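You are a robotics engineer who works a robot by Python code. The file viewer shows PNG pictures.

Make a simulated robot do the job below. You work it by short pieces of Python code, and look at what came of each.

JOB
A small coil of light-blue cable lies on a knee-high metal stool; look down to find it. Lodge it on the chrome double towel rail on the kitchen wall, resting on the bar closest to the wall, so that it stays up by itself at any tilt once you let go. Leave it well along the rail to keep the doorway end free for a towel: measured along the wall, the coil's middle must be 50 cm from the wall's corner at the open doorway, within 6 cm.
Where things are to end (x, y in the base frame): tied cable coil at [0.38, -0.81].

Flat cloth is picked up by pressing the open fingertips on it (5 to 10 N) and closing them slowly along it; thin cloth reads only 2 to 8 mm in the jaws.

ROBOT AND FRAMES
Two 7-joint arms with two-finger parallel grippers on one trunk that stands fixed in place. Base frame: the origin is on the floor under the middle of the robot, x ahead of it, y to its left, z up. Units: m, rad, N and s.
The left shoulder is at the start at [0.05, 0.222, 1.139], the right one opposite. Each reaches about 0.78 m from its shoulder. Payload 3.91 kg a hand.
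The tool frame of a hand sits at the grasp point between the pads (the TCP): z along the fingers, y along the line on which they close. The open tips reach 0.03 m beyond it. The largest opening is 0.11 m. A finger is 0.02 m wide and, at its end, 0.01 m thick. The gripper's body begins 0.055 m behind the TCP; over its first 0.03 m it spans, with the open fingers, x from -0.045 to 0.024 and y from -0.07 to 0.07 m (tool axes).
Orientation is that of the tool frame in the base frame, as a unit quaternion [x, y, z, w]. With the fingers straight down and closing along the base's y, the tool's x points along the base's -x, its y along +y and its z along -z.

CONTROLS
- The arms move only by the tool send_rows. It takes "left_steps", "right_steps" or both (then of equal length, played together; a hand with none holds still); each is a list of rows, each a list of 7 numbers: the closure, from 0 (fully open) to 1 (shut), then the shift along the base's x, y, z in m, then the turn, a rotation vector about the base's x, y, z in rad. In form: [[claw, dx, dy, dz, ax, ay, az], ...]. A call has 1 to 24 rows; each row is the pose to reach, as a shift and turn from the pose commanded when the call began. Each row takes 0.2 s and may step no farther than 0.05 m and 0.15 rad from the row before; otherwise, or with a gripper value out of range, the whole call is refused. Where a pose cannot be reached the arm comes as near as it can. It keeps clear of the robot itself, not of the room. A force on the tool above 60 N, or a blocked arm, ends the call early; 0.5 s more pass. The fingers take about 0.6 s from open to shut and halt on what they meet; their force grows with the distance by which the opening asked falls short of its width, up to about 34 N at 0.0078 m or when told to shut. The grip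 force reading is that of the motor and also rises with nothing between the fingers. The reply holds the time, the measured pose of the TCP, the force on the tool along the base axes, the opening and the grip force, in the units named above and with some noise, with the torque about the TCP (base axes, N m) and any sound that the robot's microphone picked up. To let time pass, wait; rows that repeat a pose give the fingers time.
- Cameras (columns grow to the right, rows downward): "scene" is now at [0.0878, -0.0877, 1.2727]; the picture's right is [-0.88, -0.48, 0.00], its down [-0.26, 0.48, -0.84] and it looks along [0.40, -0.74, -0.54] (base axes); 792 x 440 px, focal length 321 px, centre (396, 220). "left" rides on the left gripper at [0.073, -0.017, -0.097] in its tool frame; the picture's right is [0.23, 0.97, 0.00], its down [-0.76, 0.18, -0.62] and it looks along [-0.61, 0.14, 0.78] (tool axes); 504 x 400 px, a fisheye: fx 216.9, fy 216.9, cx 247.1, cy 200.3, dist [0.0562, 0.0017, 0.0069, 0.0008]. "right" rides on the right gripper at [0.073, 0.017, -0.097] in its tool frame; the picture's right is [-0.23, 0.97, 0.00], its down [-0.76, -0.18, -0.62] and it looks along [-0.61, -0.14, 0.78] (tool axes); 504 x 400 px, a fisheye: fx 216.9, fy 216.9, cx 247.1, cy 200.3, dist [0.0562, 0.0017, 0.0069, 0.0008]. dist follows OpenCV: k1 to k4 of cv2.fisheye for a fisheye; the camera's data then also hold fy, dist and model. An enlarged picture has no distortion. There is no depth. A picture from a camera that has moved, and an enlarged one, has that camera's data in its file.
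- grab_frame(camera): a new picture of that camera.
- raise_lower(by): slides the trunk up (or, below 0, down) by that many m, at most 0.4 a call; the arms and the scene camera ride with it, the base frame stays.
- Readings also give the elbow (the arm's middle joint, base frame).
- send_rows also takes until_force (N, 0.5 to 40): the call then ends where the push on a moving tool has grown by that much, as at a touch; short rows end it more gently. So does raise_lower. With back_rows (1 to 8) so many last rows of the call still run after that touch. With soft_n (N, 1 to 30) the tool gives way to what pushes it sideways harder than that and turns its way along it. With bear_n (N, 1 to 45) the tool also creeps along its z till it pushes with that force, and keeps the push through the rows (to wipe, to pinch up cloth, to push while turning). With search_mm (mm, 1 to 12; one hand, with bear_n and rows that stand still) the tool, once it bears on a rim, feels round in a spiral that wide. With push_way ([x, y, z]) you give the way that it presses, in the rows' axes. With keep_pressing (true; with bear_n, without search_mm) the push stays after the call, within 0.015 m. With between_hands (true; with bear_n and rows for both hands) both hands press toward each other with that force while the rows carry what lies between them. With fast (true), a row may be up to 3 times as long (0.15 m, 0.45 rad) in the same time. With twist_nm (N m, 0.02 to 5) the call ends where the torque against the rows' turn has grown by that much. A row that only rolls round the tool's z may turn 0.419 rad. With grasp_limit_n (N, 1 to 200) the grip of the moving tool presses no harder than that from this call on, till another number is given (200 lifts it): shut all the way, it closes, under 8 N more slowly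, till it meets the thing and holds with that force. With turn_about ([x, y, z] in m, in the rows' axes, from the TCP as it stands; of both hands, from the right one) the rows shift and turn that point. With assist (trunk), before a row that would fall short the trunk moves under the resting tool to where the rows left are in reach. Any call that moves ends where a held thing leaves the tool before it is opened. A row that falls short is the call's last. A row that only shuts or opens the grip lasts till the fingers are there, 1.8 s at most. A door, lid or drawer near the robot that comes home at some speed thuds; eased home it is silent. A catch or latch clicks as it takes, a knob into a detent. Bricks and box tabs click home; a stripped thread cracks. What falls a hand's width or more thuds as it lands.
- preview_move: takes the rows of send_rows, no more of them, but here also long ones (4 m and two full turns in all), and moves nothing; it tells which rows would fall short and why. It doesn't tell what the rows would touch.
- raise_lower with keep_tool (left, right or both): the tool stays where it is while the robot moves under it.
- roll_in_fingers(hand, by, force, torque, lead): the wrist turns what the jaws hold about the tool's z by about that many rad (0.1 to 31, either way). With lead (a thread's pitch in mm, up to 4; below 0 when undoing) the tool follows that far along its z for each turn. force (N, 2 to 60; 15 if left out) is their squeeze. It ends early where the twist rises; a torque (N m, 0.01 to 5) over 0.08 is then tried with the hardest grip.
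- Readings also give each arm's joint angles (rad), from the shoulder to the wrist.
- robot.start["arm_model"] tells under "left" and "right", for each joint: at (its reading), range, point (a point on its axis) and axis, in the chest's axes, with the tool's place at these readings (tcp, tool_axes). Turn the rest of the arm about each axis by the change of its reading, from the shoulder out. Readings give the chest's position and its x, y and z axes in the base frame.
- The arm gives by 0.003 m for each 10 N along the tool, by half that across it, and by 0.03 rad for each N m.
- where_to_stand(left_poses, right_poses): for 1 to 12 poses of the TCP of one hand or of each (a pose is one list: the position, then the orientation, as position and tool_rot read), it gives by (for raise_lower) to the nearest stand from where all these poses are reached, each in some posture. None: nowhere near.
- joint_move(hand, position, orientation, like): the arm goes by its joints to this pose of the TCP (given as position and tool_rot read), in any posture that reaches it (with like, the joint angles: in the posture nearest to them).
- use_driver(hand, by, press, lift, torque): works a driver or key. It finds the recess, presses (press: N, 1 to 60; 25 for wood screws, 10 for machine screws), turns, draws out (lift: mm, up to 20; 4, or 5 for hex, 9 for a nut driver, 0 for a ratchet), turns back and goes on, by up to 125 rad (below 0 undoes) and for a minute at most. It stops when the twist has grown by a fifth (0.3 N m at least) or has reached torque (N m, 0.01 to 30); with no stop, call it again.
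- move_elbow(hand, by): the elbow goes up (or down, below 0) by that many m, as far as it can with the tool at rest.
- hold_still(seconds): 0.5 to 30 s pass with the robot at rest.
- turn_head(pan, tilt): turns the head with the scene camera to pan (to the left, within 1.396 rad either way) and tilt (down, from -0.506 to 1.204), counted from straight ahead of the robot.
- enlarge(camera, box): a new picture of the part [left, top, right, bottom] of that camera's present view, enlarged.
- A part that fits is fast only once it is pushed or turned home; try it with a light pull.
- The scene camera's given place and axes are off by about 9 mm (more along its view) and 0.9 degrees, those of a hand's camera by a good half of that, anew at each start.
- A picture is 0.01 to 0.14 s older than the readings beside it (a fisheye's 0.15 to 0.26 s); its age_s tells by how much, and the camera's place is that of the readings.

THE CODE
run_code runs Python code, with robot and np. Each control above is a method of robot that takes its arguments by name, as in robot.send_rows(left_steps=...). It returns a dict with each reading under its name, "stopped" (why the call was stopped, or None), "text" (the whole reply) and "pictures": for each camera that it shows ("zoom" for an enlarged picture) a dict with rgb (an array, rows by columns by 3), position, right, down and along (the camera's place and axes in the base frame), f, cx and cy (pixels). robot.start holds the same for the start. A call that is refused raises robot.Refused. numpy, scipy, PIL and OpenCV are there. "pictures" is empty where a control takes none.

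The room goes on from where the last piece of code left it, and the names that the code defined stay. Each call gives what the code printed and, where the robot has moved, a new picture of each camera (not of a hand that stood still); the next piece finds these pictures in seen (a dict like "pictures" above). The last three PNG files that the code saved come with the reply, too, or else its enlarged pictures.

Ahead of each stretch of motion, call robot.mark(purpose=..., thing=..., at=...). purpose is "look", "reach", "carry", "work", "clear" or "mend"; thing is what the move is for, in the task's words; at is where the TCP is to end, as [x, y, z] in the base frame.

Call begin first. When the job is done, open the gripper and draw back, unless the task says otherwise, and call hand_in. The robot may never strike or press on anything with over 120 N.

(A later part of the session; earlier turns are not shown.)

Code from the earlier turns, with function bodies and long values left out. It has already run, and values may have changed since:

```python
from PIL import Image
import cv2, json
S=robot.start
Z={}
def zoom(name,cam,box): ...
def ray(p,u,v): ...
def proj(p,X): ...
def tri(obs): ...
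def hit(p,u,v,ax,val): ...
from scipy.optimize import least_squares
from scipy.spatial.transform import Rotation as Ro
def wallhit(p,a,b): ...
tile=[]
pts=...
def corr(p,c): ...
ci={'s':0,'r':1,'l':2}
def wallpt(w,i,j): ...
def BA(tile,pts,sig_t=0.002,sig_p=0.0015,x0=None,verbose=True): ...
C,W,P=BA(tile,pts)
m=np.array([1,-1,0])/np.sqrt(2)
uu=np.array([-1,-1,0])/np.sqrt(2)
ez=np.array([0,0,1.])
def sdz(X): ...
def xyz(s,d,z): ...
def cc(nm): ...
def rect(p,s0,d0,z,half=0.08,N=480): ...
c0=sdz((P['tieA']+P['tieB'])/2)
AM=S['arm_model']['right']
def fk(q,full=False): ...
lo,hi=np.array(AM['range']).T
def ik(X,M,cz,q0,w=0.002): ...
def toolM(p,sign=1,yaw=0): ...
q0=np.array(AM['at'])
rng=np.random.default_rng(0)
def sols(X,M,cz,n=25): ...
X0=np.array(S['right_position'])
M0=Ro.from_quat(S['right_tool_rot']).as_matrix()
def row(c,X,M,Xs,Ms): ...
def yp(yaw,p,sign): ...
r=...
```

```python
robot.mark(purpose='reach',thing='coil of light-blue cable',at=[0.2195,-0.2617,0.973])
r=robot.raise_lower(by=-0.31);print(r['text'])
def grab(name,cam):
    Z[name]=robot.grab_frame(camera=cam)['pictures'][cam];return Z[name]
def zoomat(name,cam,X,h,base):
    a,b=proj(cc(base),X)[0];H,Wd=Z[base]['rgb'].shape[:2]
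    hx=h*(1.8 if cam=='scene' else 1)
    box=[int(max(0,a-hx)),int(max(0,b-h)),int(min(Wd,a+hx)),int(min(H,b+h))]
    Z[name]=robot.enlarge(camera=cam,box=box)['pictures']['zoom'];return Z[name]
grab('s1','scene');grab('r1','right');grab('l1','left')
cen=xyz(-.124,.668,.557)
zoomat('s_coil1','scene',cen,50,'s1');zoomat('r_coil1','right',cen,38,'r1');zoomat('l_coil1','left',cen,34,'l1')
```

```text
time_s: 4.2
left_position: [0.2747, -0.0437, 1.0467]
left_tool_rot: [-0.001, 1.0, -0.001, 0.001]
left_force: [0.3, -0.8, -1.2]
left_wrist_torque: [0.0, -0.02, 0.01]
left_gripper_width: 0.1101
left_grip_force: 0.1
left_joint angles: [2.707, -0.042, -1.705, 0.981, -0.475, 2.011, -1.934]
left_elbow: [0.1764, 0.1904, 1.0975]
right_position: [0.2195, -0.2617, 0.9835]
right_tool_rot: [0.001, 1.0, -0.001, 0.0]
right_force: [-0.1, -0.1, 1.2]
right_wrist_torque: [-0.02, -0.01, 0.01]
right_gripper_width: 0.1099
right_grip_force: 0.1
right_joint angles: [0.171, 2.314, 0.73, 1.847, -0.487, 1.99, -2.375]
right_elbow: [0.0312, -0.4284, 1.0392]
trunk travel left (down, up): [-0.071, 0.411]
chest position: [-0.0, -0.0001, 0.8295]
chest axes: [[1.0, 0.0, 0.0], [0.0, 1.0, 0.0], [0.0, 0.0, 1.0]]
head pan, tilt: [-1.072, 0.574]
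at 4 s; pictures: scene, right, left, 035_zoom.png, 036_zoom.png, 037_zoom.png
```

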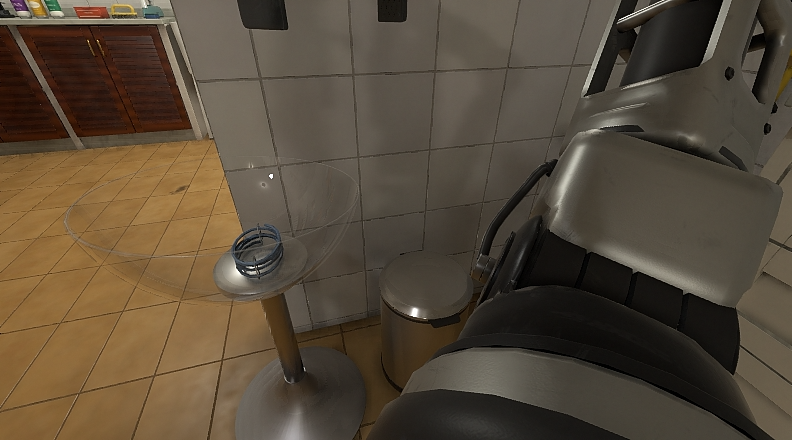

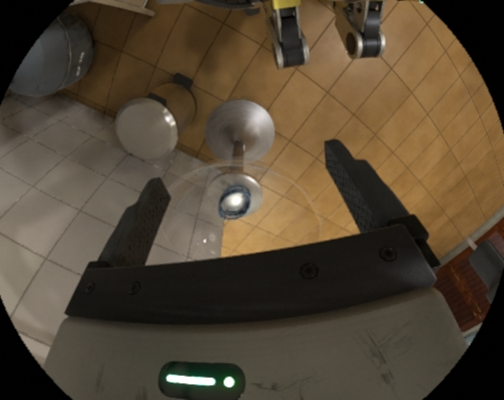

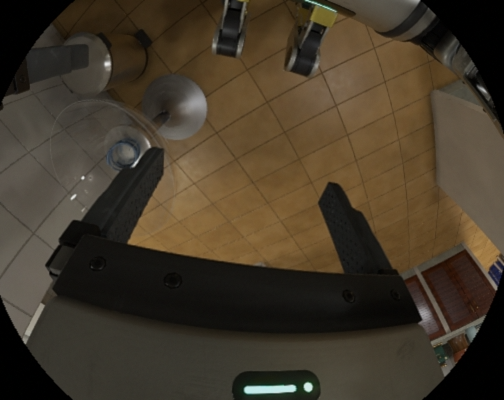

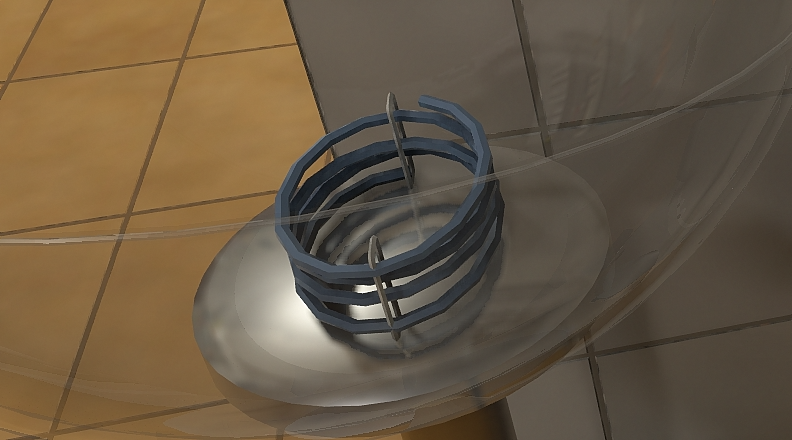

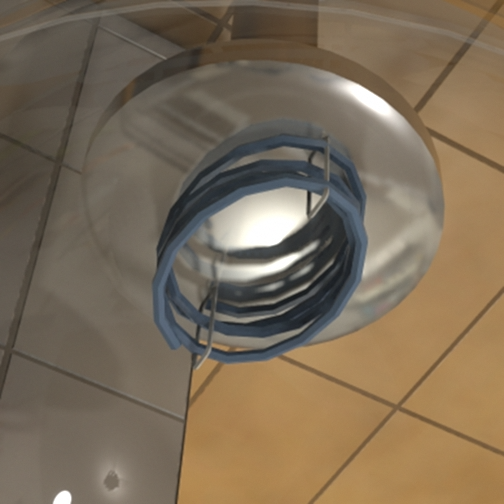

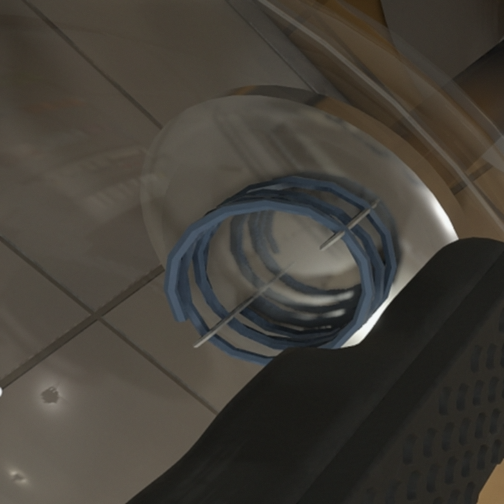

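```python
zoom('s_stool1','scene',[50,140,380,320]);zoom('r_stool1','right',[150,140,335,270]);zoom('l_stool1','left',[40,85,185,230])
def enh(im,k=2):
    im=cv2.resize(im,None,fx=k,fy=k,interpolation=cv2.INTER_CUBIC);lab=cv2.cvtColor(im,cv2.COLOR_RGB2LAB)
    lab[...,0]=cv2.createCLAHE(3.0,(6,6)).apply(lab[...,0]);return cv2.cvtColor(lab,cv2.COLOR_LAB2RGB)
Image.fromarray(enh(Z['s_stool1']['rgb'])).save('a.png')
Image.fromarray(enh(Z['s_stool']['rgb'])).save('b.png')
Image.fromarray(np.hstack([enh(Z['r_stool1']['rgb'],1.5),enh(Z['l_stool1']['rgb'],1.5)])).save('c.png')
```

```text
s_stool1 2.40 times; it has an f, cx and cy of its own {'position': array([ 0.0877, -0.0877,  0.9633]), 'right': array([-0.8782, -0.4783,  0.    ]), 'down': array([-0.2601,  0.4776, -0.8392]), 'along': array([ 0.4014, -0.737 , -0.5439]), 'f': 769.7, 'cx': 830.4, 'cy': 196.0, 'age_s': 0.046, 'rgb': (440, 792, 3)}
r_stool1 2.51 times; it has an f, cx and cy of its own {'position': array([ 0.1451, -0.2462,  1.0814]), 'right': array([ 0.2248,  0.9744, -0.0014]), 'down': array([ 0.7621, -0.175 ,  0.6233]), 'along': array([ 0.6072, -0.1412, -0.7819]), 'f': 543.7, 'cx': 265.8, 'cy': 238.3, 'age_s': 0.219, 'rgb': (504, 504, 3)}
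l_stool1 2.05 times; it has an f, cx and cy of its own {'position': array([ 0.2037, -0.0595,  1.143 ]), 'right': array([-0.228 ,  0.9736, -0.0003]), 'down': array([0.7614, 0.1785, 0.6231]), 'along': array([ 0.6068,  0.1418, -0.782 ]), 'f': 444.4, 'cx': 634.8, 'cy': 387.4, 'age_s': 0.215, 'rgb': (504, 504, 3)}
at 4 s; pictures: a.png, b.png, c.png
```

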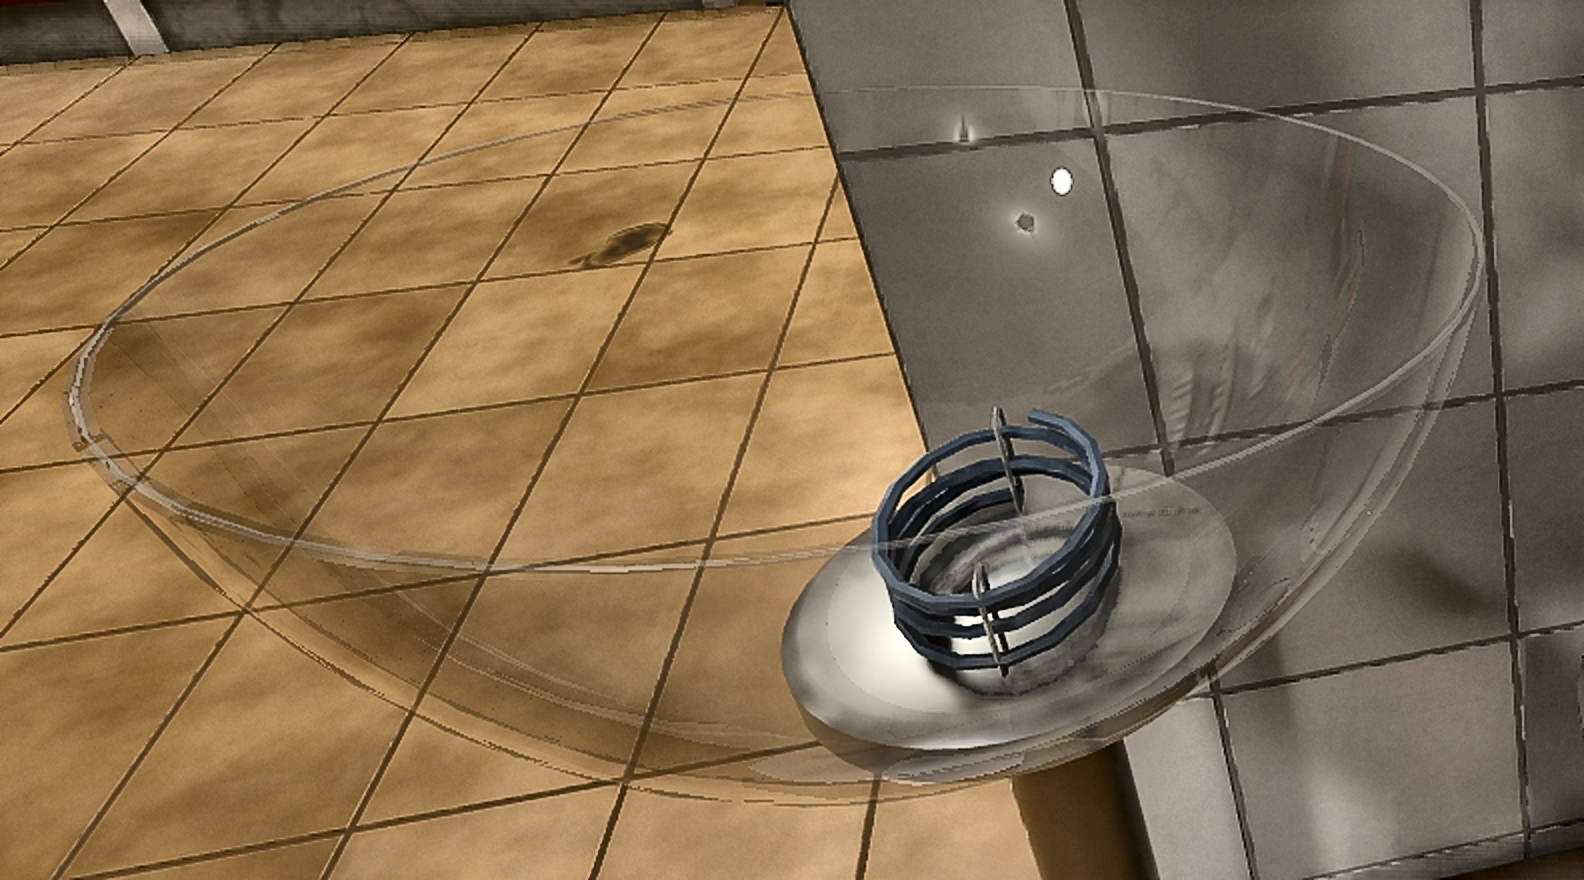

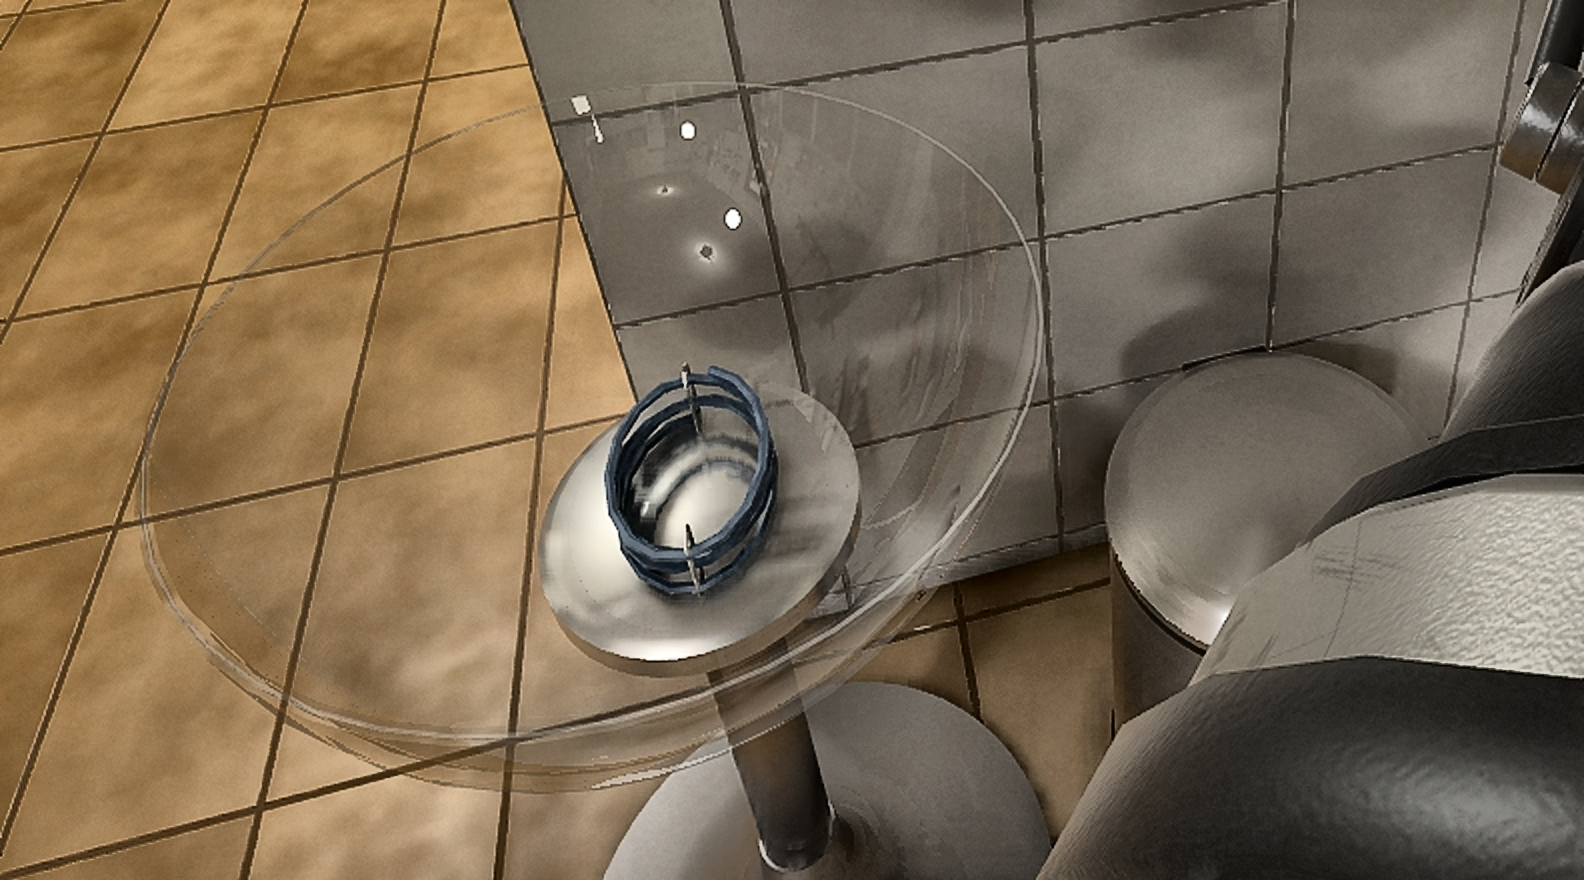

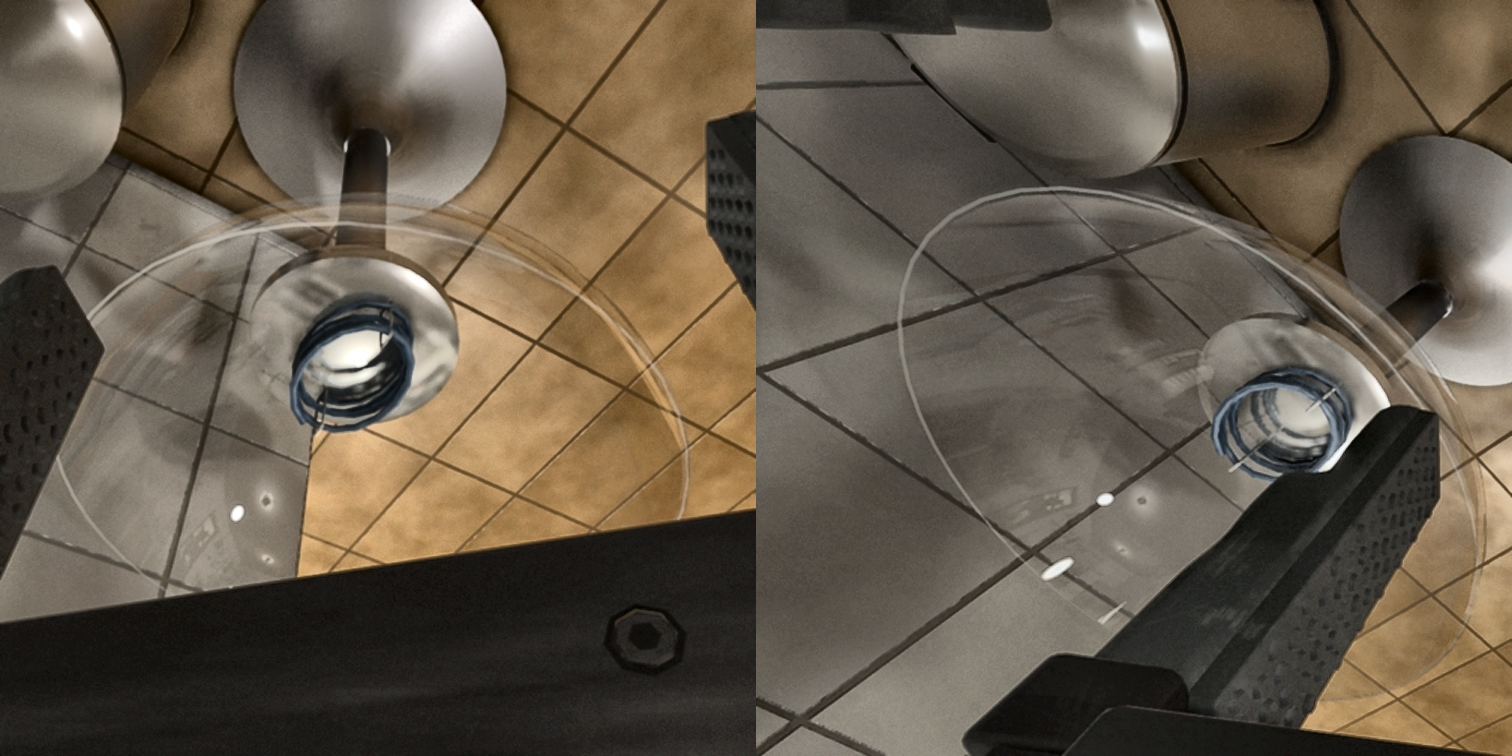

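```python
pts['tieA']+=[('s_coil1',391,94),('r_coil1',197,367),('l_coil1',196,346)]
pts['tieB']+=[('s_coil1',373,237),('r_coil1',311,217),('l_coil1',322,247)]
pts['tieBb']+=[('s_coil1',397,340),('r_coil1',326,137),('l_coil1',381,200)]
pts['end']+=[('s_coil1',420,101),('r_coil1',174,347),('l_coil1',180,320)]
for (a,b,i,j) in [(1098,130,0,3),(1478,92,1,3),(1163,447,0,4),(1497,395,1,4),(1216,693,0,5),(1514,637,1,5)]: tile.append(('s_stool1',a/2-.25,b/2-.25,i,j))
for (a,b,i,j) in [(742,90,0,3),(1031,40,1,3),(785,290,0,4),(1042,239,1,4),(1279,190,2,4),(1050,403,1,5)]: tile.append(('s_stool',a/2-.25,b/2-.25,i,j))
for (a,b,i,j) in [(353,74,1,2),(433,71,2,2),(508,68,3,2),(428,149,2,3)]: tile.append(('s1',a,b,i,j))
tile+=[('s_railL',352,389,0,1),('s_railL',769,357,1,1),('s_railR',162,377,2,1),('s_railR',492,351,3,1),('l_coil1',97,316,0,3)]
C,W,P=BA(tile[:-1],pts)
print(np.degrees(W[0]),sdz([W[1],W[2],W[3]]))
for k in P: print(k,sdz(P[k]))
rim={'s_stool1':(2,[(74,400),(100,335),(200,255),(400,168),(600,121),(900,88),(1100,91),(1300,121),(1440,183),(1478,260),(1440,342),(1300,428),(1170,480),(700,564),(550,569),(350,552),(200,517),(110,465)]),
's_stool':(2,[(143,480),(190,335),(300,218),(450,135),(740,84),(900,122),(1000,200),(1040,320),(1010,450),(930,555),(800,648),(600,725),(480,738),(300,707),(180,620)]),
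'r_stool1':(1.5,[(100,305),(200,241),(340,223),(480,243),(600,310),(680,420),(686,490),(65,480),(130,568)]),
'l_stool1':(1.5,[(900-756,330),(930-756,230),(1050-756,188),(1200-756,217),(925-756,430),(990-756,525)])}
def circ(x,N=720):
    t=np.linspace(0,2*np.pi,N);a=x[3]*np.cos(t);b=x[4]*np.sin(t)
    return (x[0]+a)[:,None]*uu+(x[1]+b)[:,None]*m+(x[2]+x[5]*a+x[6]*b)[:,None]*ez
def curve_res(X,obs):
    r=[]
    for nm,(k,L) in obs.items():
        q=proj(cc(nm),X)
        for a,b in L:
            pt=np.array([a+.5,b+.5])/k-.5;i=np.argmin(np.linalg.norm(q[:-1]-pt,axis=1));t=q[i+1]-q[i];t/=np.linalg.norm(t);e=pt-q[i];r.append(t[0]*e[1]-t[1]*e[0])
    return np.array(r)
s=least_squares(lambda x:curve_res(circ(x),rim),[-.124,.66,.68,.22,.22,0,0]);RIM=s.x;print('rim',s.x,np.abs(s.fun).max(),s.fun.std())
hub={'s_coil1':(1,[(193,320),(230,245),(560,163),(609,240),(570,315),(450,385),(330,406),(220,372)]),
's_coil':(1,[(212,290),(250,190),(540,145),(569,225),(530,320),(440,392),(340,414),(240,365)]),
'r_coil1':(1,[(85,190),(140,95),(270,61),(400,115),(444,210),(400,305)]),
'r_coil':(1,[(90,230),(140,125),(260,89),(380,145),(423,250),(380,345),(270,397)])}
s=least_squares(lambda x:curve_res(circ([*x,x[3],0,0]),hub),[-.124,.66,.53,.09]);HUB=s.x;print('hub',s.x,np.abs(s.fun).max(),s.fun.std())
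```

```text
cost 64.81929596082335 276
[[-0.0081 -0.0042 -0.01    0.0042  0.0046 -0.0124]
 [-0.0012 -0.0006  0.0017  0.0018  0.0003  0.0014]
 [ 0.0148  0.0053  0.0052 -0.0029  0.0007 -0.0009]]
wall [-2.355   0.6917 -0.5842  1.2397  0.2003  0.2002] [0.0054 0.0038 0.0039 0.0029 0.0007 0.0005]
tieA [ 0.5881 -0.4179  0.5963] [0.0038 0.0035 0.0035]
tieB [ 0.5125 -0.3431  0.5955] [0.0035 0.0032 0.0035]
tieBb [ 0.5036 -0.334   0.5493] [0.0036 0.0032 0.0038]
end [ 0.5751 -0.4249  0.5933] [0.0038 0.0035 0.0035]
frontL [ 0.637  -0.4593  1.1298] [0.0052 0.0047 0.0035]
backL [ 0.6712 -0.4957  1.1353] [0.0057 0.0052 0.0036]
frontR [ 0.2105 -0.9233  1.1241] [0.0043 0.01   0.0041]
backR [ 0.2536 -0.947   1.1329] [0.0046 0.0108 0.0041]
-134.92891137555176 [-0.076   0.9022  1.2397]
tieA [-0.1204  0.7114  0.5963]
tieB [-0.1197  0.605   0.5955]
tieBb [-0.12    0.5922  0.5493]
end [-0.1062  0.7071  0.5933]
frontL [-0.1257  0.7753  1.1298]
backL [-0.1241  0.8251  1.1353]
frontR [0.504  0.8017 1.1241]
backR [0.4903 0.8489 1.1329]
rim [-0.1232  0.6481  0.7112  0.2022  0.2246 -0.1046 -0.1418] 2.8333680310149623 1.2637743844126479
hub [-0.1195  0.6515  0.5444  0.0878] 5.849282067074342 2.0225055143694335
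at 4 s; pictures: none, as the robot has not moved
```

```python
def circ2(x,N=720):
    t=np.linspace(0,2*np.pi,N);rr=x[3]+x[4]*np.cos(2*t)+x[5]*np.sin(2*t)
    z=x[2]+x[6]*np.cos(t)+x[7]*np.sin(t)+x[8]*np.cos(2*t)+x[9]*np.sin(2*t)
    return (x[0]+rr*np.cos(t))[:,None]*uu+(x[1]+rr*np.sin(t))[:,None]*m+z[:,None]*ez
s=least_squares(lambda x:np.r_[curve_res(circ2(x),rim),x[[4,5,8,9]]/0.02],[-.12,.65,.71,.21,0,0,0,0,0,0]);R2=s.x;print(s.x,np.abs(s.fun).max(),s.fun.std(),np.sqrt(np.diag(np.linalg.inv(s.jac.T@s.jac))))
for X in circ2(R2,13)[:-1]: print(sdz(X))
# outer silhouette of the bowl -> ellipsoid
sil={'s_stool1':(2,[(150,528),(250,610),(410,712),(620,783),(800,804),(1000,780),(1200,688),(1350,563),(1430,440)]),
's_stool':(2,[(215,665),(330,745),(500,790),(650,780),(830,690),(930,600)]),
'r_stool1':(1.5,[(250,212),(360,193),(480,212),(560,260)])}
def silres(x):
    c=xyz(x[0],x[1],x[2]);D=np.array([1/x[3],1/x[3],1/x[4]]);r=[]
    for nm,(k,L) in sil.items():
        for a,b in L:
            o,d=ray(cc(nm),(a+.5)/k-.5,(b+.5)/k-.5);o=(o-c)*D;d=d*D;d/=np.linalg.norm(d);r.append((np.linalg.norm(o-(o@d)*d)-1)*.22)
    return np.array(r)
s=least_squares(lambda x:silres([*x,x[3]]),[-.12,.65,.76,.22]);print('sphere',s.x,s.fun)
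s=least_squares(lambda x:np.r_[silres(x),x[0]+.12,x[1]-.6515],[-.12,.65,.76,.22,.2]);print('ell',s.x,s.fun);ELL=s.x
```

```text
[-0.1248  0.649   0.7113  0.214  -0.0111 -0.0025 -0.0195 -0.0315  0.0002 -0.0004] 3.112889146775528 1.1029219061031286 [0.0005 0.001  0.0005 0.0006 0.0005 0.0005 0.0006 0.0007 0.0003 0.0003]
[0.0782 0.649  0.6921]
[0.0539 0.7521 0.6785]
[-0.0161  0.8372  0.6739]
[-0.1248  0.874   0.6796]
[-0.2357  0.841   0.694 ]
[-0.3072  0.7543  0.7129]
[-0.3278  0.649   0.731 ]
[-0.3035  0.5458  0.7438]
[-0.2335  0.4607  0.748 ]
[-0.1248  0.4239  0.7427]
[-0.014   0.457   0.7291]
[0.0576 0.5436 0.7107]
sphere [-0.1202  0.627   0.7445  0.2004] [ 0.001  -0.0011 -0.0011 -0.0011  0.0002  0.0013 -0.0004  0.0009  0.0006  0.0009 -0.0003 -0.0001  0.0015 -0.0011 -0.0003 -0.0015 -0.0006  0.0017
 -0.0005]
ell [-0.122   0.6458  0.7308  0.211   0.1956] [-0.0009 -0.0033 -0.0029 -0.0018  0.0003  0.0017 -0.0012 -0.0024 -0.0047 -0.      0.0002  0.002   0.0043  0.001   0.0001 -0.003   0.001   0.0052
  0.0037 -0.002  -0.0057]
at 4 s; pictures: none, as the robot has not moved
```

```python
st=r
cz=0.8295
def elbow_sweep(X,M,cz,seed):
    out=[]
    for zt in np.arange(-0.1,0.26,0.04):
        def rr(q):
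            T,Mq,ps=fk(q,True);return np.concatenate([T+[0,0,cz]-X,0.3*Ro.from_matrix(Mq@M.T).as_rotvec(),[0.05*(ps[3][2]-zt)]])
        s=least_squares(rr,np.clip(seed,lo+.03,hi-.03),bounds=(lo+.02,hi-.02))
        print('   ',s.x.round(2),sdz(fk(s.x,True)[2][3]+[0,0,cz]).round(3),round(np.linalg.norm(s.fun[:6]),4))
for sign,q7,q7p in [(1,1.86,0),(-1,-1.28,-2.9)]:
    M=toolM(np.radians(33),sign)
    print(sign,'grasp');elbow_sweep(xyz(-.12,.643,.587),M,cz,np.array([-.86,2.41,.57,1.6,-1.83,1.1,q7]))
    print(sign,'grasp B');elbow_sweep(xyz(-.12,.643,.587),M,cz,np.array([1.92,.7,-2.5,1.55,-2,.9,q7]))
    print(sign,'place');elbow_sweep(xyz(.295,.81,1.19),M,1.229,np.array([-.15,2.04,-.24,.77,-.96,1.03,q7p]))
X0=np.array(st['right_position']);M0=Ro.from_quat(st['right_tool_rot']).as_matrix()
for sign,y0 in [(1,np.radians(225)),(-1,np.radians(45))]:
  for pd in (30,33,36):
    p=np.radians(pd);rows=[]
    pre=xyz(-.12,.60,.79);g=xyz(-.12,.643,.587)
    for t in np.linspace(0,1,9)[1:]:
        rows.append(row(0,X0+(pre-X0)*t,yp(y0*(1-t),p*t,sign),X0,M0))
    M=yp(0,p,sign)
    for X in [g,xyz(-.12,.63,.80),xyz(.2,.66,.83),xyz(.295,.81,.80),xyz(.295,.81,.78)]:
        rows.append(row(0,X,M,X0,M0))
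    print(sign,pd,robot.preview_move(right_steps=rows)['text'])
```

```text
1 grasp
    [-1.13  2.39  0.62  1.63 -1.93  0.96  1.82] [0.11  0.479 0.911] 0.0002
    [-1.13  2.39  0.62  1.63 -1.93  0.96  1.82] [0.11  0.479 0.911] 0.0002
    [-1.13  2.39  0.62  1.63 -1.93  0.96  1.82] [0.11  0.479 0.911] 0.0001
    [-1.13  2.39  0.61  1.63 -1.93  0.96  1.82] [0.11  0.479 0.911] 0.0001
    [-1.13  2.39  0.61  1.63 -1.93  0.96  1.82] [0.11  0.479 0.911] 0.0
    [-1.07  2.47  0.48  1.63 -1.87  0.87  1.86] [0.093 0.472 0.93 ] 0.0
    [-1.03  2.55  0.38  1.63 -1.81  0.79  1.89] [0.077 0.465 0.943] 0.0001
    [-1.03  2.55  0.38  1.63 -1.81  0.79  1.89] [0.077 0.465 0.944] 0.0002
    [-1.02  2.55  0.38  1.63 -1.81  0.79  1.89] [0.077 0.464 0.944] 0.0003
1 grasp B
    [ 0.99  0.91 -1.02  1.63 -2.48  1.54  1.38] [0.16  0.471 0.73 ] 0.0
    [ 1.22  0.96 -1.36  1.63 -2.35  1.44  1.5 ] [0.162 0.482 0.77 ] 0.0
    [ 1.48  0.97 -1.72  1.63 -2.23  1.33  1.6 ] [0.157 0.488 0.81 ] 0.0
    [ 1.72  0.92 -2.06  1.63 -2.11  1.2   1.69] [0.145 0.489 0.85 ] 0.0
    [ 1.92  0.82 -2.37  1.63 -2.    1.05  1.77] [0.125 0.485 0.89 ] 0.0
    [ 2.02  0.74 -2.55  1.63 -1.92  0.95  1.83] [0.108 0.478 0.913] 0.0
    [ 2.02  0.74 -2.55  1.63 -1.92  0.95  1.83] [0.108 0.478 0.913] 0.0001
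    [ 2.02  0.74 -2.55  1.63 -1.92  0.95  1.82] [0.108 0.478 0.913] 0.0001
    [ 2.02  0.74 -2.55  1.63 -1.92  0.95  1.82] [0.108 0.478 0.913] 0.0002
1 place
    [-1.13  1.69  1.6   0.8  -1.91  1.36  0.07] [0.295 0.434 1.252] 0.0003
    [-1.13  1.69  1.6   0.8  -1.91  1.36  0.07] [0.295 0.434 1.252] 0.0002
    [-1.13  1.69  1.6   0.79 -1.91  1.36  0.07] [0.295 0.434 1.253] 0.0001
    [-1.13  1.69  1.6   0.79 -1.91  1.36  0.07] [0.295 0.434 1.253] 0.0
    [-0.3   1.78  0.41  0.79 -1.55  1.2   0.09] [0.3   0.424 1.289] 0.0
    [-0.21  1.94 -0.1   0.79 -1.12  1.03  0.05] [0.289 0.419 1.329] 0.0
    [-0.36  2.15 -0.51  0.79 -0.46  0.87 -0.15] [0.251 0.422 1.369] 0.0
    [-0.57  2.32 -0.86  0.79  0.23  0.85 -0.43] [0.203 0.435 1.383] 0.0001
    [-0.57  2.32 -0.86  0.8   0.24  0.85 -0.43] [0.203 0.435 1.383] 0.0003
-1 grasp
    [-1.13  2.39  0.62  1.63 -1.93  0.96 -1.32] [0.11  0.479 0.911] 0.0002
    [-1.13  2.39  0.62  1.63 -1.93  0.96 -1.32] [0.11  0.479 0.911] 0.0002
    [-1.13  2.39  0.62  1.63 -1.93  0.96 -1.32] [0.11  0.479 0.911] 0.0001
    [-1.13  2.39  0.61  1.63 -1.93  0.96 -1.32] [0.11  0.479 0.911] 0.0001
    [-1.13  2.39  0.61  1.63 -1.93  0.96 -1.32] [0.11  0.479 0.911] 0.0
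    [-1.07  2.47  0.48  1.63 -1.87  0.87 -1.28] [0.093 0.472 0.93 ] 0.0
    [-1.03  2.55  0.38  1.63 -1.81  0.79 -1.25] [0.077 0.465 0.943] 0.0001
    [-1.03  2.55  0.38  1.63 -1.81  0.79 -1.25] [0.077 0.465 0.944] 0.0002
    [-1.02  2.55  0.38  1.63 -1.81  0.79 -1.25] [0.077 0.465 0.944] 0.0003
-1 grasp B
    [ 0.99  0.91 -1.02  1.63 -2.48  1.54 -1.76] [0.16  0.471 0.73 ] 0.0
    [ 1.22  0.96 -1.36  1.63 -2.35  1.44 -1.65] [0.162 0.482 0.77 ] 0.0
    [ 1.48  0.97 -1.72  1.63 -2.23  1.33 -1.55] [0.157 0.488 0.81 ] 0.0
    [ 1.72  0.92 -2.06  1.63 -2.11  1.2  -1.45] [0.145 0.489 0.85 ] 0.0
    [ 1.92  0.82 -2.37  1.63 -2.    1.05 -1.37] [0.125 0.485 0.89 ] 0.0
    [ 2.02  0.74 -2.55  1.63 -1.92  0.95 -1.32] [0.107 0.478 0.913] 0.0
    [ 2.02  0.74 -2.55  1.63 -1.92  0.95 -1.32] [0.107 0.478 0.913] 0.0001
    [ 2.02  0.74 -2.55  1.63 -1.92  0.95 -1.32] [0.108 0.478 0.913] 0.0001
    [ 2.02  0.74 -2.55  1.63 -1.92  0.95 -1.32] [0.108 0.478 0.913] 0.0002
-1 place
    [-0.2   1.73  0.38  0.87 -1.65  1.23 -2.98] [0.308 0.42  1.28 ] 0.0085
    [-0.19  1.74  0.34  0.87 -1.63  1.22 -2.98] [0.308 0.42  1.282] 0.0084
    [-0.17  1.75  0.31  0.87 -1.61  1.21 -2.98] [0.308 0.419 1.284] 0.0084
    [-0.16  1.76  0.28  0.87 -1.59  1.2  -2.98] [0.307 0.419 1.287] 0.0083
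    [-0.15  1.77  0.24  0.87 -1.57  1.19 -2.98] [0.307 0.418 1.289] 0.0083
    [-0.14  1.78  0.21  0.87 -1.55  1.18 -2.98] [0.307 0.418 1.291] 0.0083
    [-0.13  1.79  0.19  0.87 -1.53  1.17 -2.98] [0.307 0.417 1.294] 0.0084
    [-0.12  1.8   0.16  0.87 -1.51  1.16 -2.98] [0.307 0.417 1.296] 0.0084
    [-0.11  1.81  0.13  0.87 -1.49  1.15 -2.98] [0.306 0.416 1.298] 0.0085
1 30 right hand would fall short: row 7, 8, 9, 10, 11, 12, 13 (row 7: joint 6, 7 at its end (1 is at the shoulder); short by 0.019 m and 2.374 rad; another posture of the arm reaches the last pose; with assist the robot looks for a place from which the rows are in reach)
1 33 right hand would fall short: row 7, 8, 9, 10, 11, 12, 13 (row 7: joint 6, 7 at its end (1 is at the shoulder); short by 0.019 m and 2.374 rad; another posture of the arm reaches the last pose; with assist the robot looks for a place from which the rows are in reach)
1 36 right hand would fall short: row 7, 8, 9, 10, 11, 12, 13 (row 7: joint 6, 7 at its end (1 is at the shoulder); short by 0.019 m and 2.374 rad; another posture of the arm reaches the last pose; with assist the robot looks for a place from which the rows are in reach)
-1 30 right hand would fall short: row 12, 13 (row 12: joint 7 at its end (1 is at the shoulder); short by 0.013 m and 0.0 rad; another posture of the arm reaches the last pose; with assist the robot looks for a place from which the rows are in reach)
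-1 33 right hand would fall short: row 12, 13 (row 12: joint 7 at its end (1 is at the shoulder); short by 0.006 m and 0.0 rad; another posture of the arm reaches the last pose; with assist the robot looks for a place from which the rows are in reach)
-1 36 every row is in reach
at 4 s; pictures: scene
```

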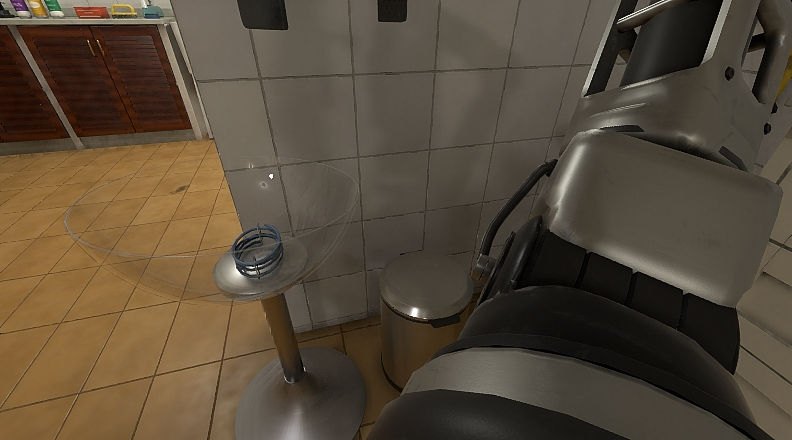

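```python
def unwrap(rows):
    prev=np.zeros(3)
    for rw in rows:
        v=np.array(rw[4:]);a=np.linalg.norm(v)
        if a>1e-6:
            c=[v,v/a*(a-2*np.pi)];v=min(c,key=lambda w:np.linalg.norm(w-prev))
        rw[4:]=list(v);prev=v
    return [[float(x) for x in rw] for rw in rows]
y0=np.radians(225)
for pd in (33,36,38):
    p=np.radians(pd);rows=[]
    pre=xyz(-.12,.60,.79);g=xyz(-.12,.643,.587)
    for t in np.linspace(0,1,9)[1:]:
        rows.append(row(0,X0+(pre-X0)*t,yp(y0*(1-t),p*t,1),X0,M0))
    M=yp(0,p,1)
    for X in [g,xyz(-.12,.63,.80),xyz(.2,.66,.83),xyz(.295,.81,.80),xyz(.295,.81,.78)]:
        rows.append(row(0,X,M,X0,M0))
    print(pd,robot.preview_move(right_steps=unwrap(rows))['text'])
PITCH=np.radians(36);MG=toolM(PITCH,1)
pre=xyz(-.12,.615,.69)
qp,e=ik(pre,MG,cz,np.array([-.8,2.5,.45,1.85,-1.8,1.0,1.9]));print(qp,e)
qs=np.array(st['right_joint angles']);RIMP=circ2(R2,360)
def clear(q,cz):
    T,M,ps=fk(q,True);off=np.array([0,0,cz]);T=T+off;el=ps[3]+off;wr=ps[5]+off
    fa=np.linspace(el,wr,30);hd=np.linspace(wr,T+0.03*M[:,2],20);cam=T+M@[0.073,.017,-.097]
    dd=lambda Q:np.linalg.norm(np.atleast_2d(Q)[:,None]-RIMP[None],axis=2).min().round(3)
    return sdz(T).round(3),'fore',dd(fa),'hand',dd(hd),'cam',dd(cam),'toolz',sdz(M[:,2]).round(2)
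for t in np.linspace(0,1,11): print(*clear(qs+(qp-qs)*t,cz))
qg,e=ik(xyz(-.12,.643,.587),MG,cz,qp);print(qg,e,*clear(qg,cz))
```

```text
33 every row is in reach
36 every row is in reach
38 every row is in reach
[-0.7584  2.4769  0.454   1.8068 -1.7438  1.0162  1.8086] 4.369831117648693e-06
[0.03  0.34  0.983] fore 0.432 hand 0.252 cam 0.4 toolz [ 0.  0. -1.]
[0.003 0.376 0.964] fore 0.413 hand 0.214 cam 0.355 toolz [-0.    0.05 -1.  ]
[-0.02   0.412  0.941] fore 0.39 hand 0.18 cam 0.307 toolz [ 0.    0.11 -0.99]
[-0.04   0.448  0.915] fore 0.364 hand 0.152 cam 0.263 toolz [ 0.02  0.18 -0.98]
[-0.057  0.482  0.888] fore 0.333 hand 0.135 cam 0.23 toolz [ 0.03  0.25 -0.97]
[-0.071  0.514  0.859] fore 0.3 hand 0.131 cam 0.213 toolz [ 0.05  0.33 -0.94]
[-0.083  0.544  0.828] fore 0.265 hand 0.138 cam 0.209 toolz [ 0.06  0.4  -0.92]
[-0.093  0.569  0.796] fore 0.23 hand 0.151 cam 0.211 toolz [ 0.06  0.46 -0.89]
[-0.103  0.59   0.763] fore 0.195 hand 0.153 cam 0.214 toolz [ 0.05  0.52 -0.85]
[-0.112  0.605  0.727] fore 0.16 hand 0.142 cam 0.215 toolz [ 0.03  0.56 -0.83]
[-0.12   0.615  0.69 ] fore 0.128 hand 0.124 cam 0.2 toolz [-0.    0.59 -0.81]
[-1.055   2.5066  0.4366  1.6564 -1.9391  0.8612  1.9594] 1.0625409341549213e-05 [-0.12   0.643  0.587] fore 0.097 hand 0.107 cam 0.182 toolz [ 0.    0.59 -0.81]
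at 4 s; pictures: scene
```

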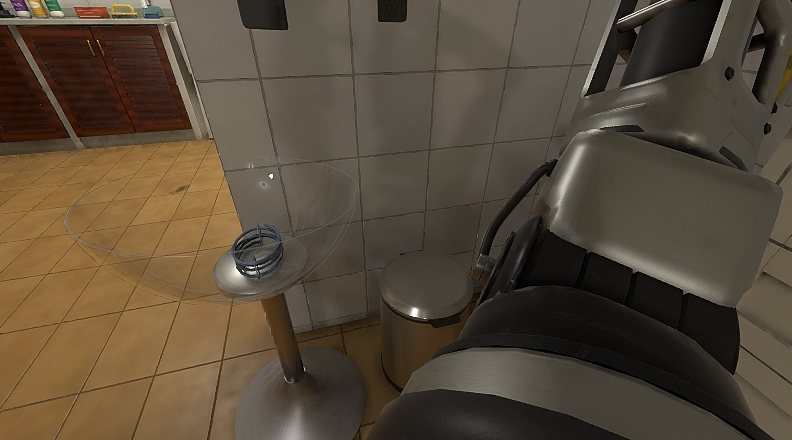

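```python
PITCH=np.radians(34);MG=toolM(PITCH,1)
pre=xyz(-.12,.625,.69)
qp,e=ik(pre,MG,cz,np.array([-.8,2.5,.45,1.85,-1.8,1.0,1.9]));print(qp,e)
robot.mark(purpose='reach',thing='coil of light-blue cable',at=[float(v) for v in xyz(-.12,.643,.587)])
st=robot.joint_move(hand='right',position=[float(v) for v in pre],orientation=[float(v) for v in Ro.from_matrix(MG).as_quat()],like=[float(v) for v in qp]);print(st['text'])
grab('s2','scene');grab('r2','right');grab('l2','left')
cen=xyz(-.12,.652,.572)
zoomat('r_coil2','right',cen,85,'r2');zoomat('s_hand2','scene',cen+[0,0,.1],110,'s2');zoomat('l_hand2','left',cen+[0,0,.15],70,'l2')
print(sdz(st['right_position']))
```

```text
[-0.777   2.4602  0.4699  1.7488 -1.6904  1.0104  1.7246] 8.78564160710705e-06
time_s: 9.2
left_position: [0.2777, -0.043, 1.0454]
left_tool_rot: [-0.001, 1.0, -0.001, 0.001]
left_force: [-0.2, 0.3, -0.8]
left_wrist_torque: [0.01, -0.01, 0.02]
left_gripper_width: 0.1101
left_grip_force: 0.1
left_joint angles: [2.705, -0.042, -1.705, 0.979, -0.475, 2.011, -1.934]
left_elbow: [0.1796, 0.1884, 1.1]
right_position: [0.5257, -0.3577, 0.6895]
right_tool_rot: [0.884, -0.365, 0.271, 0.11]
right_force: [-0.6, 0.7, 0.7]
right_wrist_torque: [0.0, -0.01, -0.03]
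right_gripper_width: 0.1099
right_grip_force: 0.0
right_joint angles: [-0.766, 2.47, 0.452, 1.751, -1.681, 0.993, 1.724]
right_elbow: [0.2275, -0.3995, 0.9887]
trunk travel left (down, up): [-0.071, 0.411]
chest position: [0.0008, -0.0011, 0.8289]
chest axes: [[1.0, 0.0, -0.0001], [0.0, 1.0, 0.0001], [0.0001, -0.0001, 1.0]]
head pan, tilt: [-1.072, 0.574]
[-0.1188  0.6247  0.6895]
at 9 s; pictures: scene, right, 057_zoom.png, 058_zoom.png, 059_zoom.png
```

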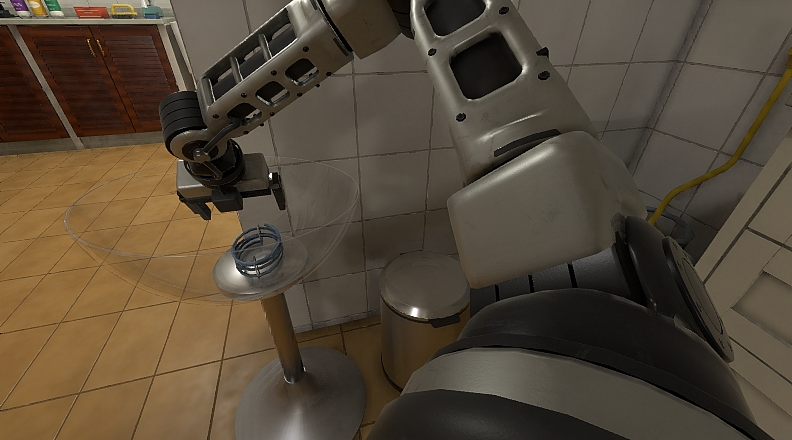

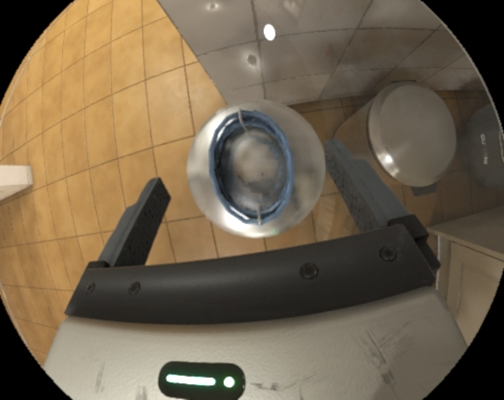

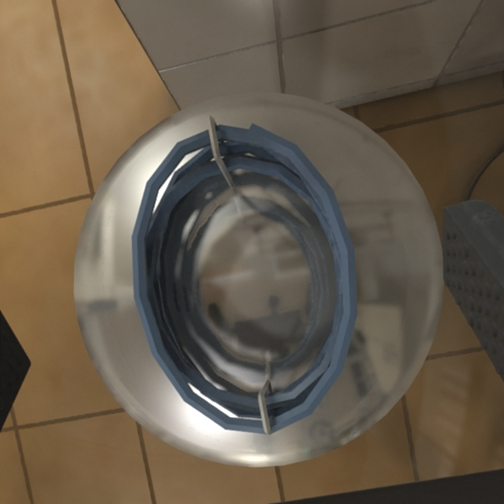

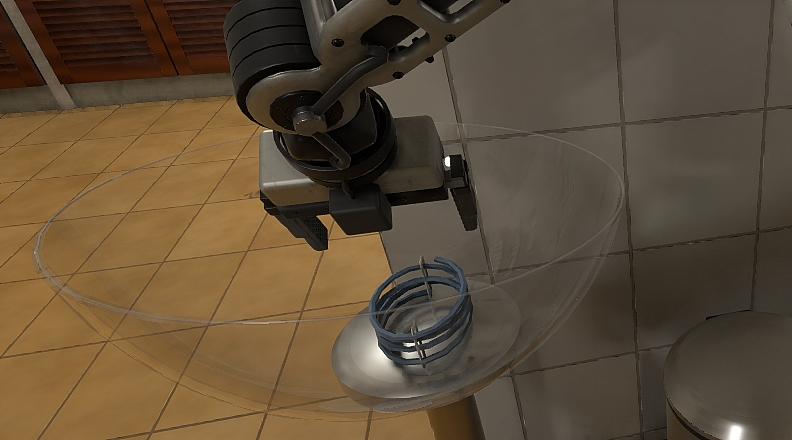

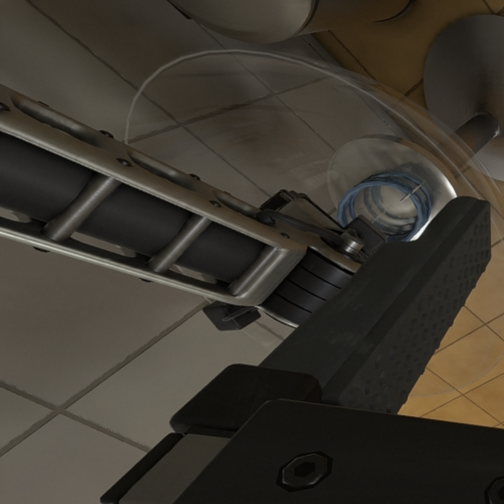

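```python
pts['tieA']+=[('r_coil2',212.5,121)];pts['tieB']+=[('r_coil2',261,393)];pts['end']+=[('r_coil2',251,131)]
tile=tile[:-1]
C,W,P=BA(tile,pts)
print(np.degrees(W[0]),sdz([W[1],W[2],W[3]]))
for k in P: print(k,sdz(P[k]))
Image.fromarray(np.hstack([rect(cc('r_coil2'),-.12,.652,0.588,N=720),rect(Z['r_coil2'],-.12,.652,0.588,N=720)])).save('a.png')
# project fingertips for a check
T=np.array(st['right_position']);M=Ro.from_quat(st['right_tool_rot']).as_matrix()
tips=np.array([T+M@[x,y,0.03] for x in(-.007,.007) for y in(-.055,.055)])
print(proj(cc('r2'),tips),proj(cc('s_hand2'),tips))
zoomat('s_coil2','scene',cen,37,'s2')
# side rectification on the vertical plane through both ties
for nm,(a,b) in {'Abot':(411,188),'Atop':(391,94),'Btop':(373,237),'Bbot':(397,340)}.items():
    o,d=ray(cc('s_coil1'),a,b)
    print(nm,[sdz(o+d*(dd-o@m)/(d@m)).round(4) for dd in ((.698,.711) if nm[0]=='A' else (.592,.605))])
Image.fromarray(Z['s_coil2']['rgb']).resize((1584,880),Image.LANCZOS).save('b.png')
```

```text
cost 68.34413075861957 285
[[-0.0081 -0.0045 -0.0104  0.0045  0.006  -0.0138]
 [-0.0009  0.0006  0.0011  0.0024 -0.0008  0.0003]
 [ 0.0154  0.0056  0.0059 -0.0016  0.0007 -0.0006]]
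wall [-2.354   0.6906 -0.5822  1.2393  0.2003  0.2002] [0.0051 0.0024 0.0021 0.0028 0.0006 0.0005]
tieA [ 0.5867 -0.4166  0.5961] [0.0017 0.0012 0.0033]
tieB [ 0.5134 -0.342   0.5929] [0.0011 0.0009 0.0029]
tieBb [ 0.5026 -0.3322  0.5489] [0.002  0.0013 0.0038]
end [ 0.5726 -0.4219  0.5948] [0.0016 0.0012 0.0032]
frontL [ 0.636  -0.4574  1.1295] [0.0044 0.0034 0.0035]
backL [ 0.6699 -0.4936  1.135 ] [0.0049 0.0039 0.0035]
frontR [ 0.21   -0.923   1.1235] [0.0032 0.0096 0.0041]
backR [ 0.2532 -0.9465  1.1323] [0.0036 0.0104 0.0041]
-134.87174197815526 [-0.0767  0.9     1.2393]
tieA [-0.1203  0.7094  0.5961]
tieB [-0.1212  0.6049  0.5929]
tieBb [-0.1205  0.5903  0.5489]
end [-0.1066  0.7032  0.5948]
frontL [-0.1262  0.7731  1.1295]
backL [-0.1246  0.8228  1.135 ]
frontR [0.5042 0.8012 1.1235]
backR [0.4903 0.8483 1.1323]
[[174.6079 193.8226]
 [323.81   164.3378]
 [166.7917 178.6959]
 [323.0167 146.0735]] [[332.1424 249.1224]
 [466.478  231.4202]
 [331.8042 234.4403]
 [464.9999 217.5475]]
Abot [array([-0.1213,  0.698 ,  0.5497]), array([-0.1239,  0.711 ,  0.5405])]
Atop [array([-0.1186,  0.698 ,  0.6033]), array([-0.1212,  0.711 ,  0.5953])]
Btop [array([-0.118 ,  0.592 ,  0.6038]), array([-0.1212,  0.605 ,  0.5941])]
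Bbot [array([-0.1209,  0.592 ,  0.5488]), array([-0.1242,  0.605 ,  0.5376])]
at 9 s; pictures: a.png, b.png
```

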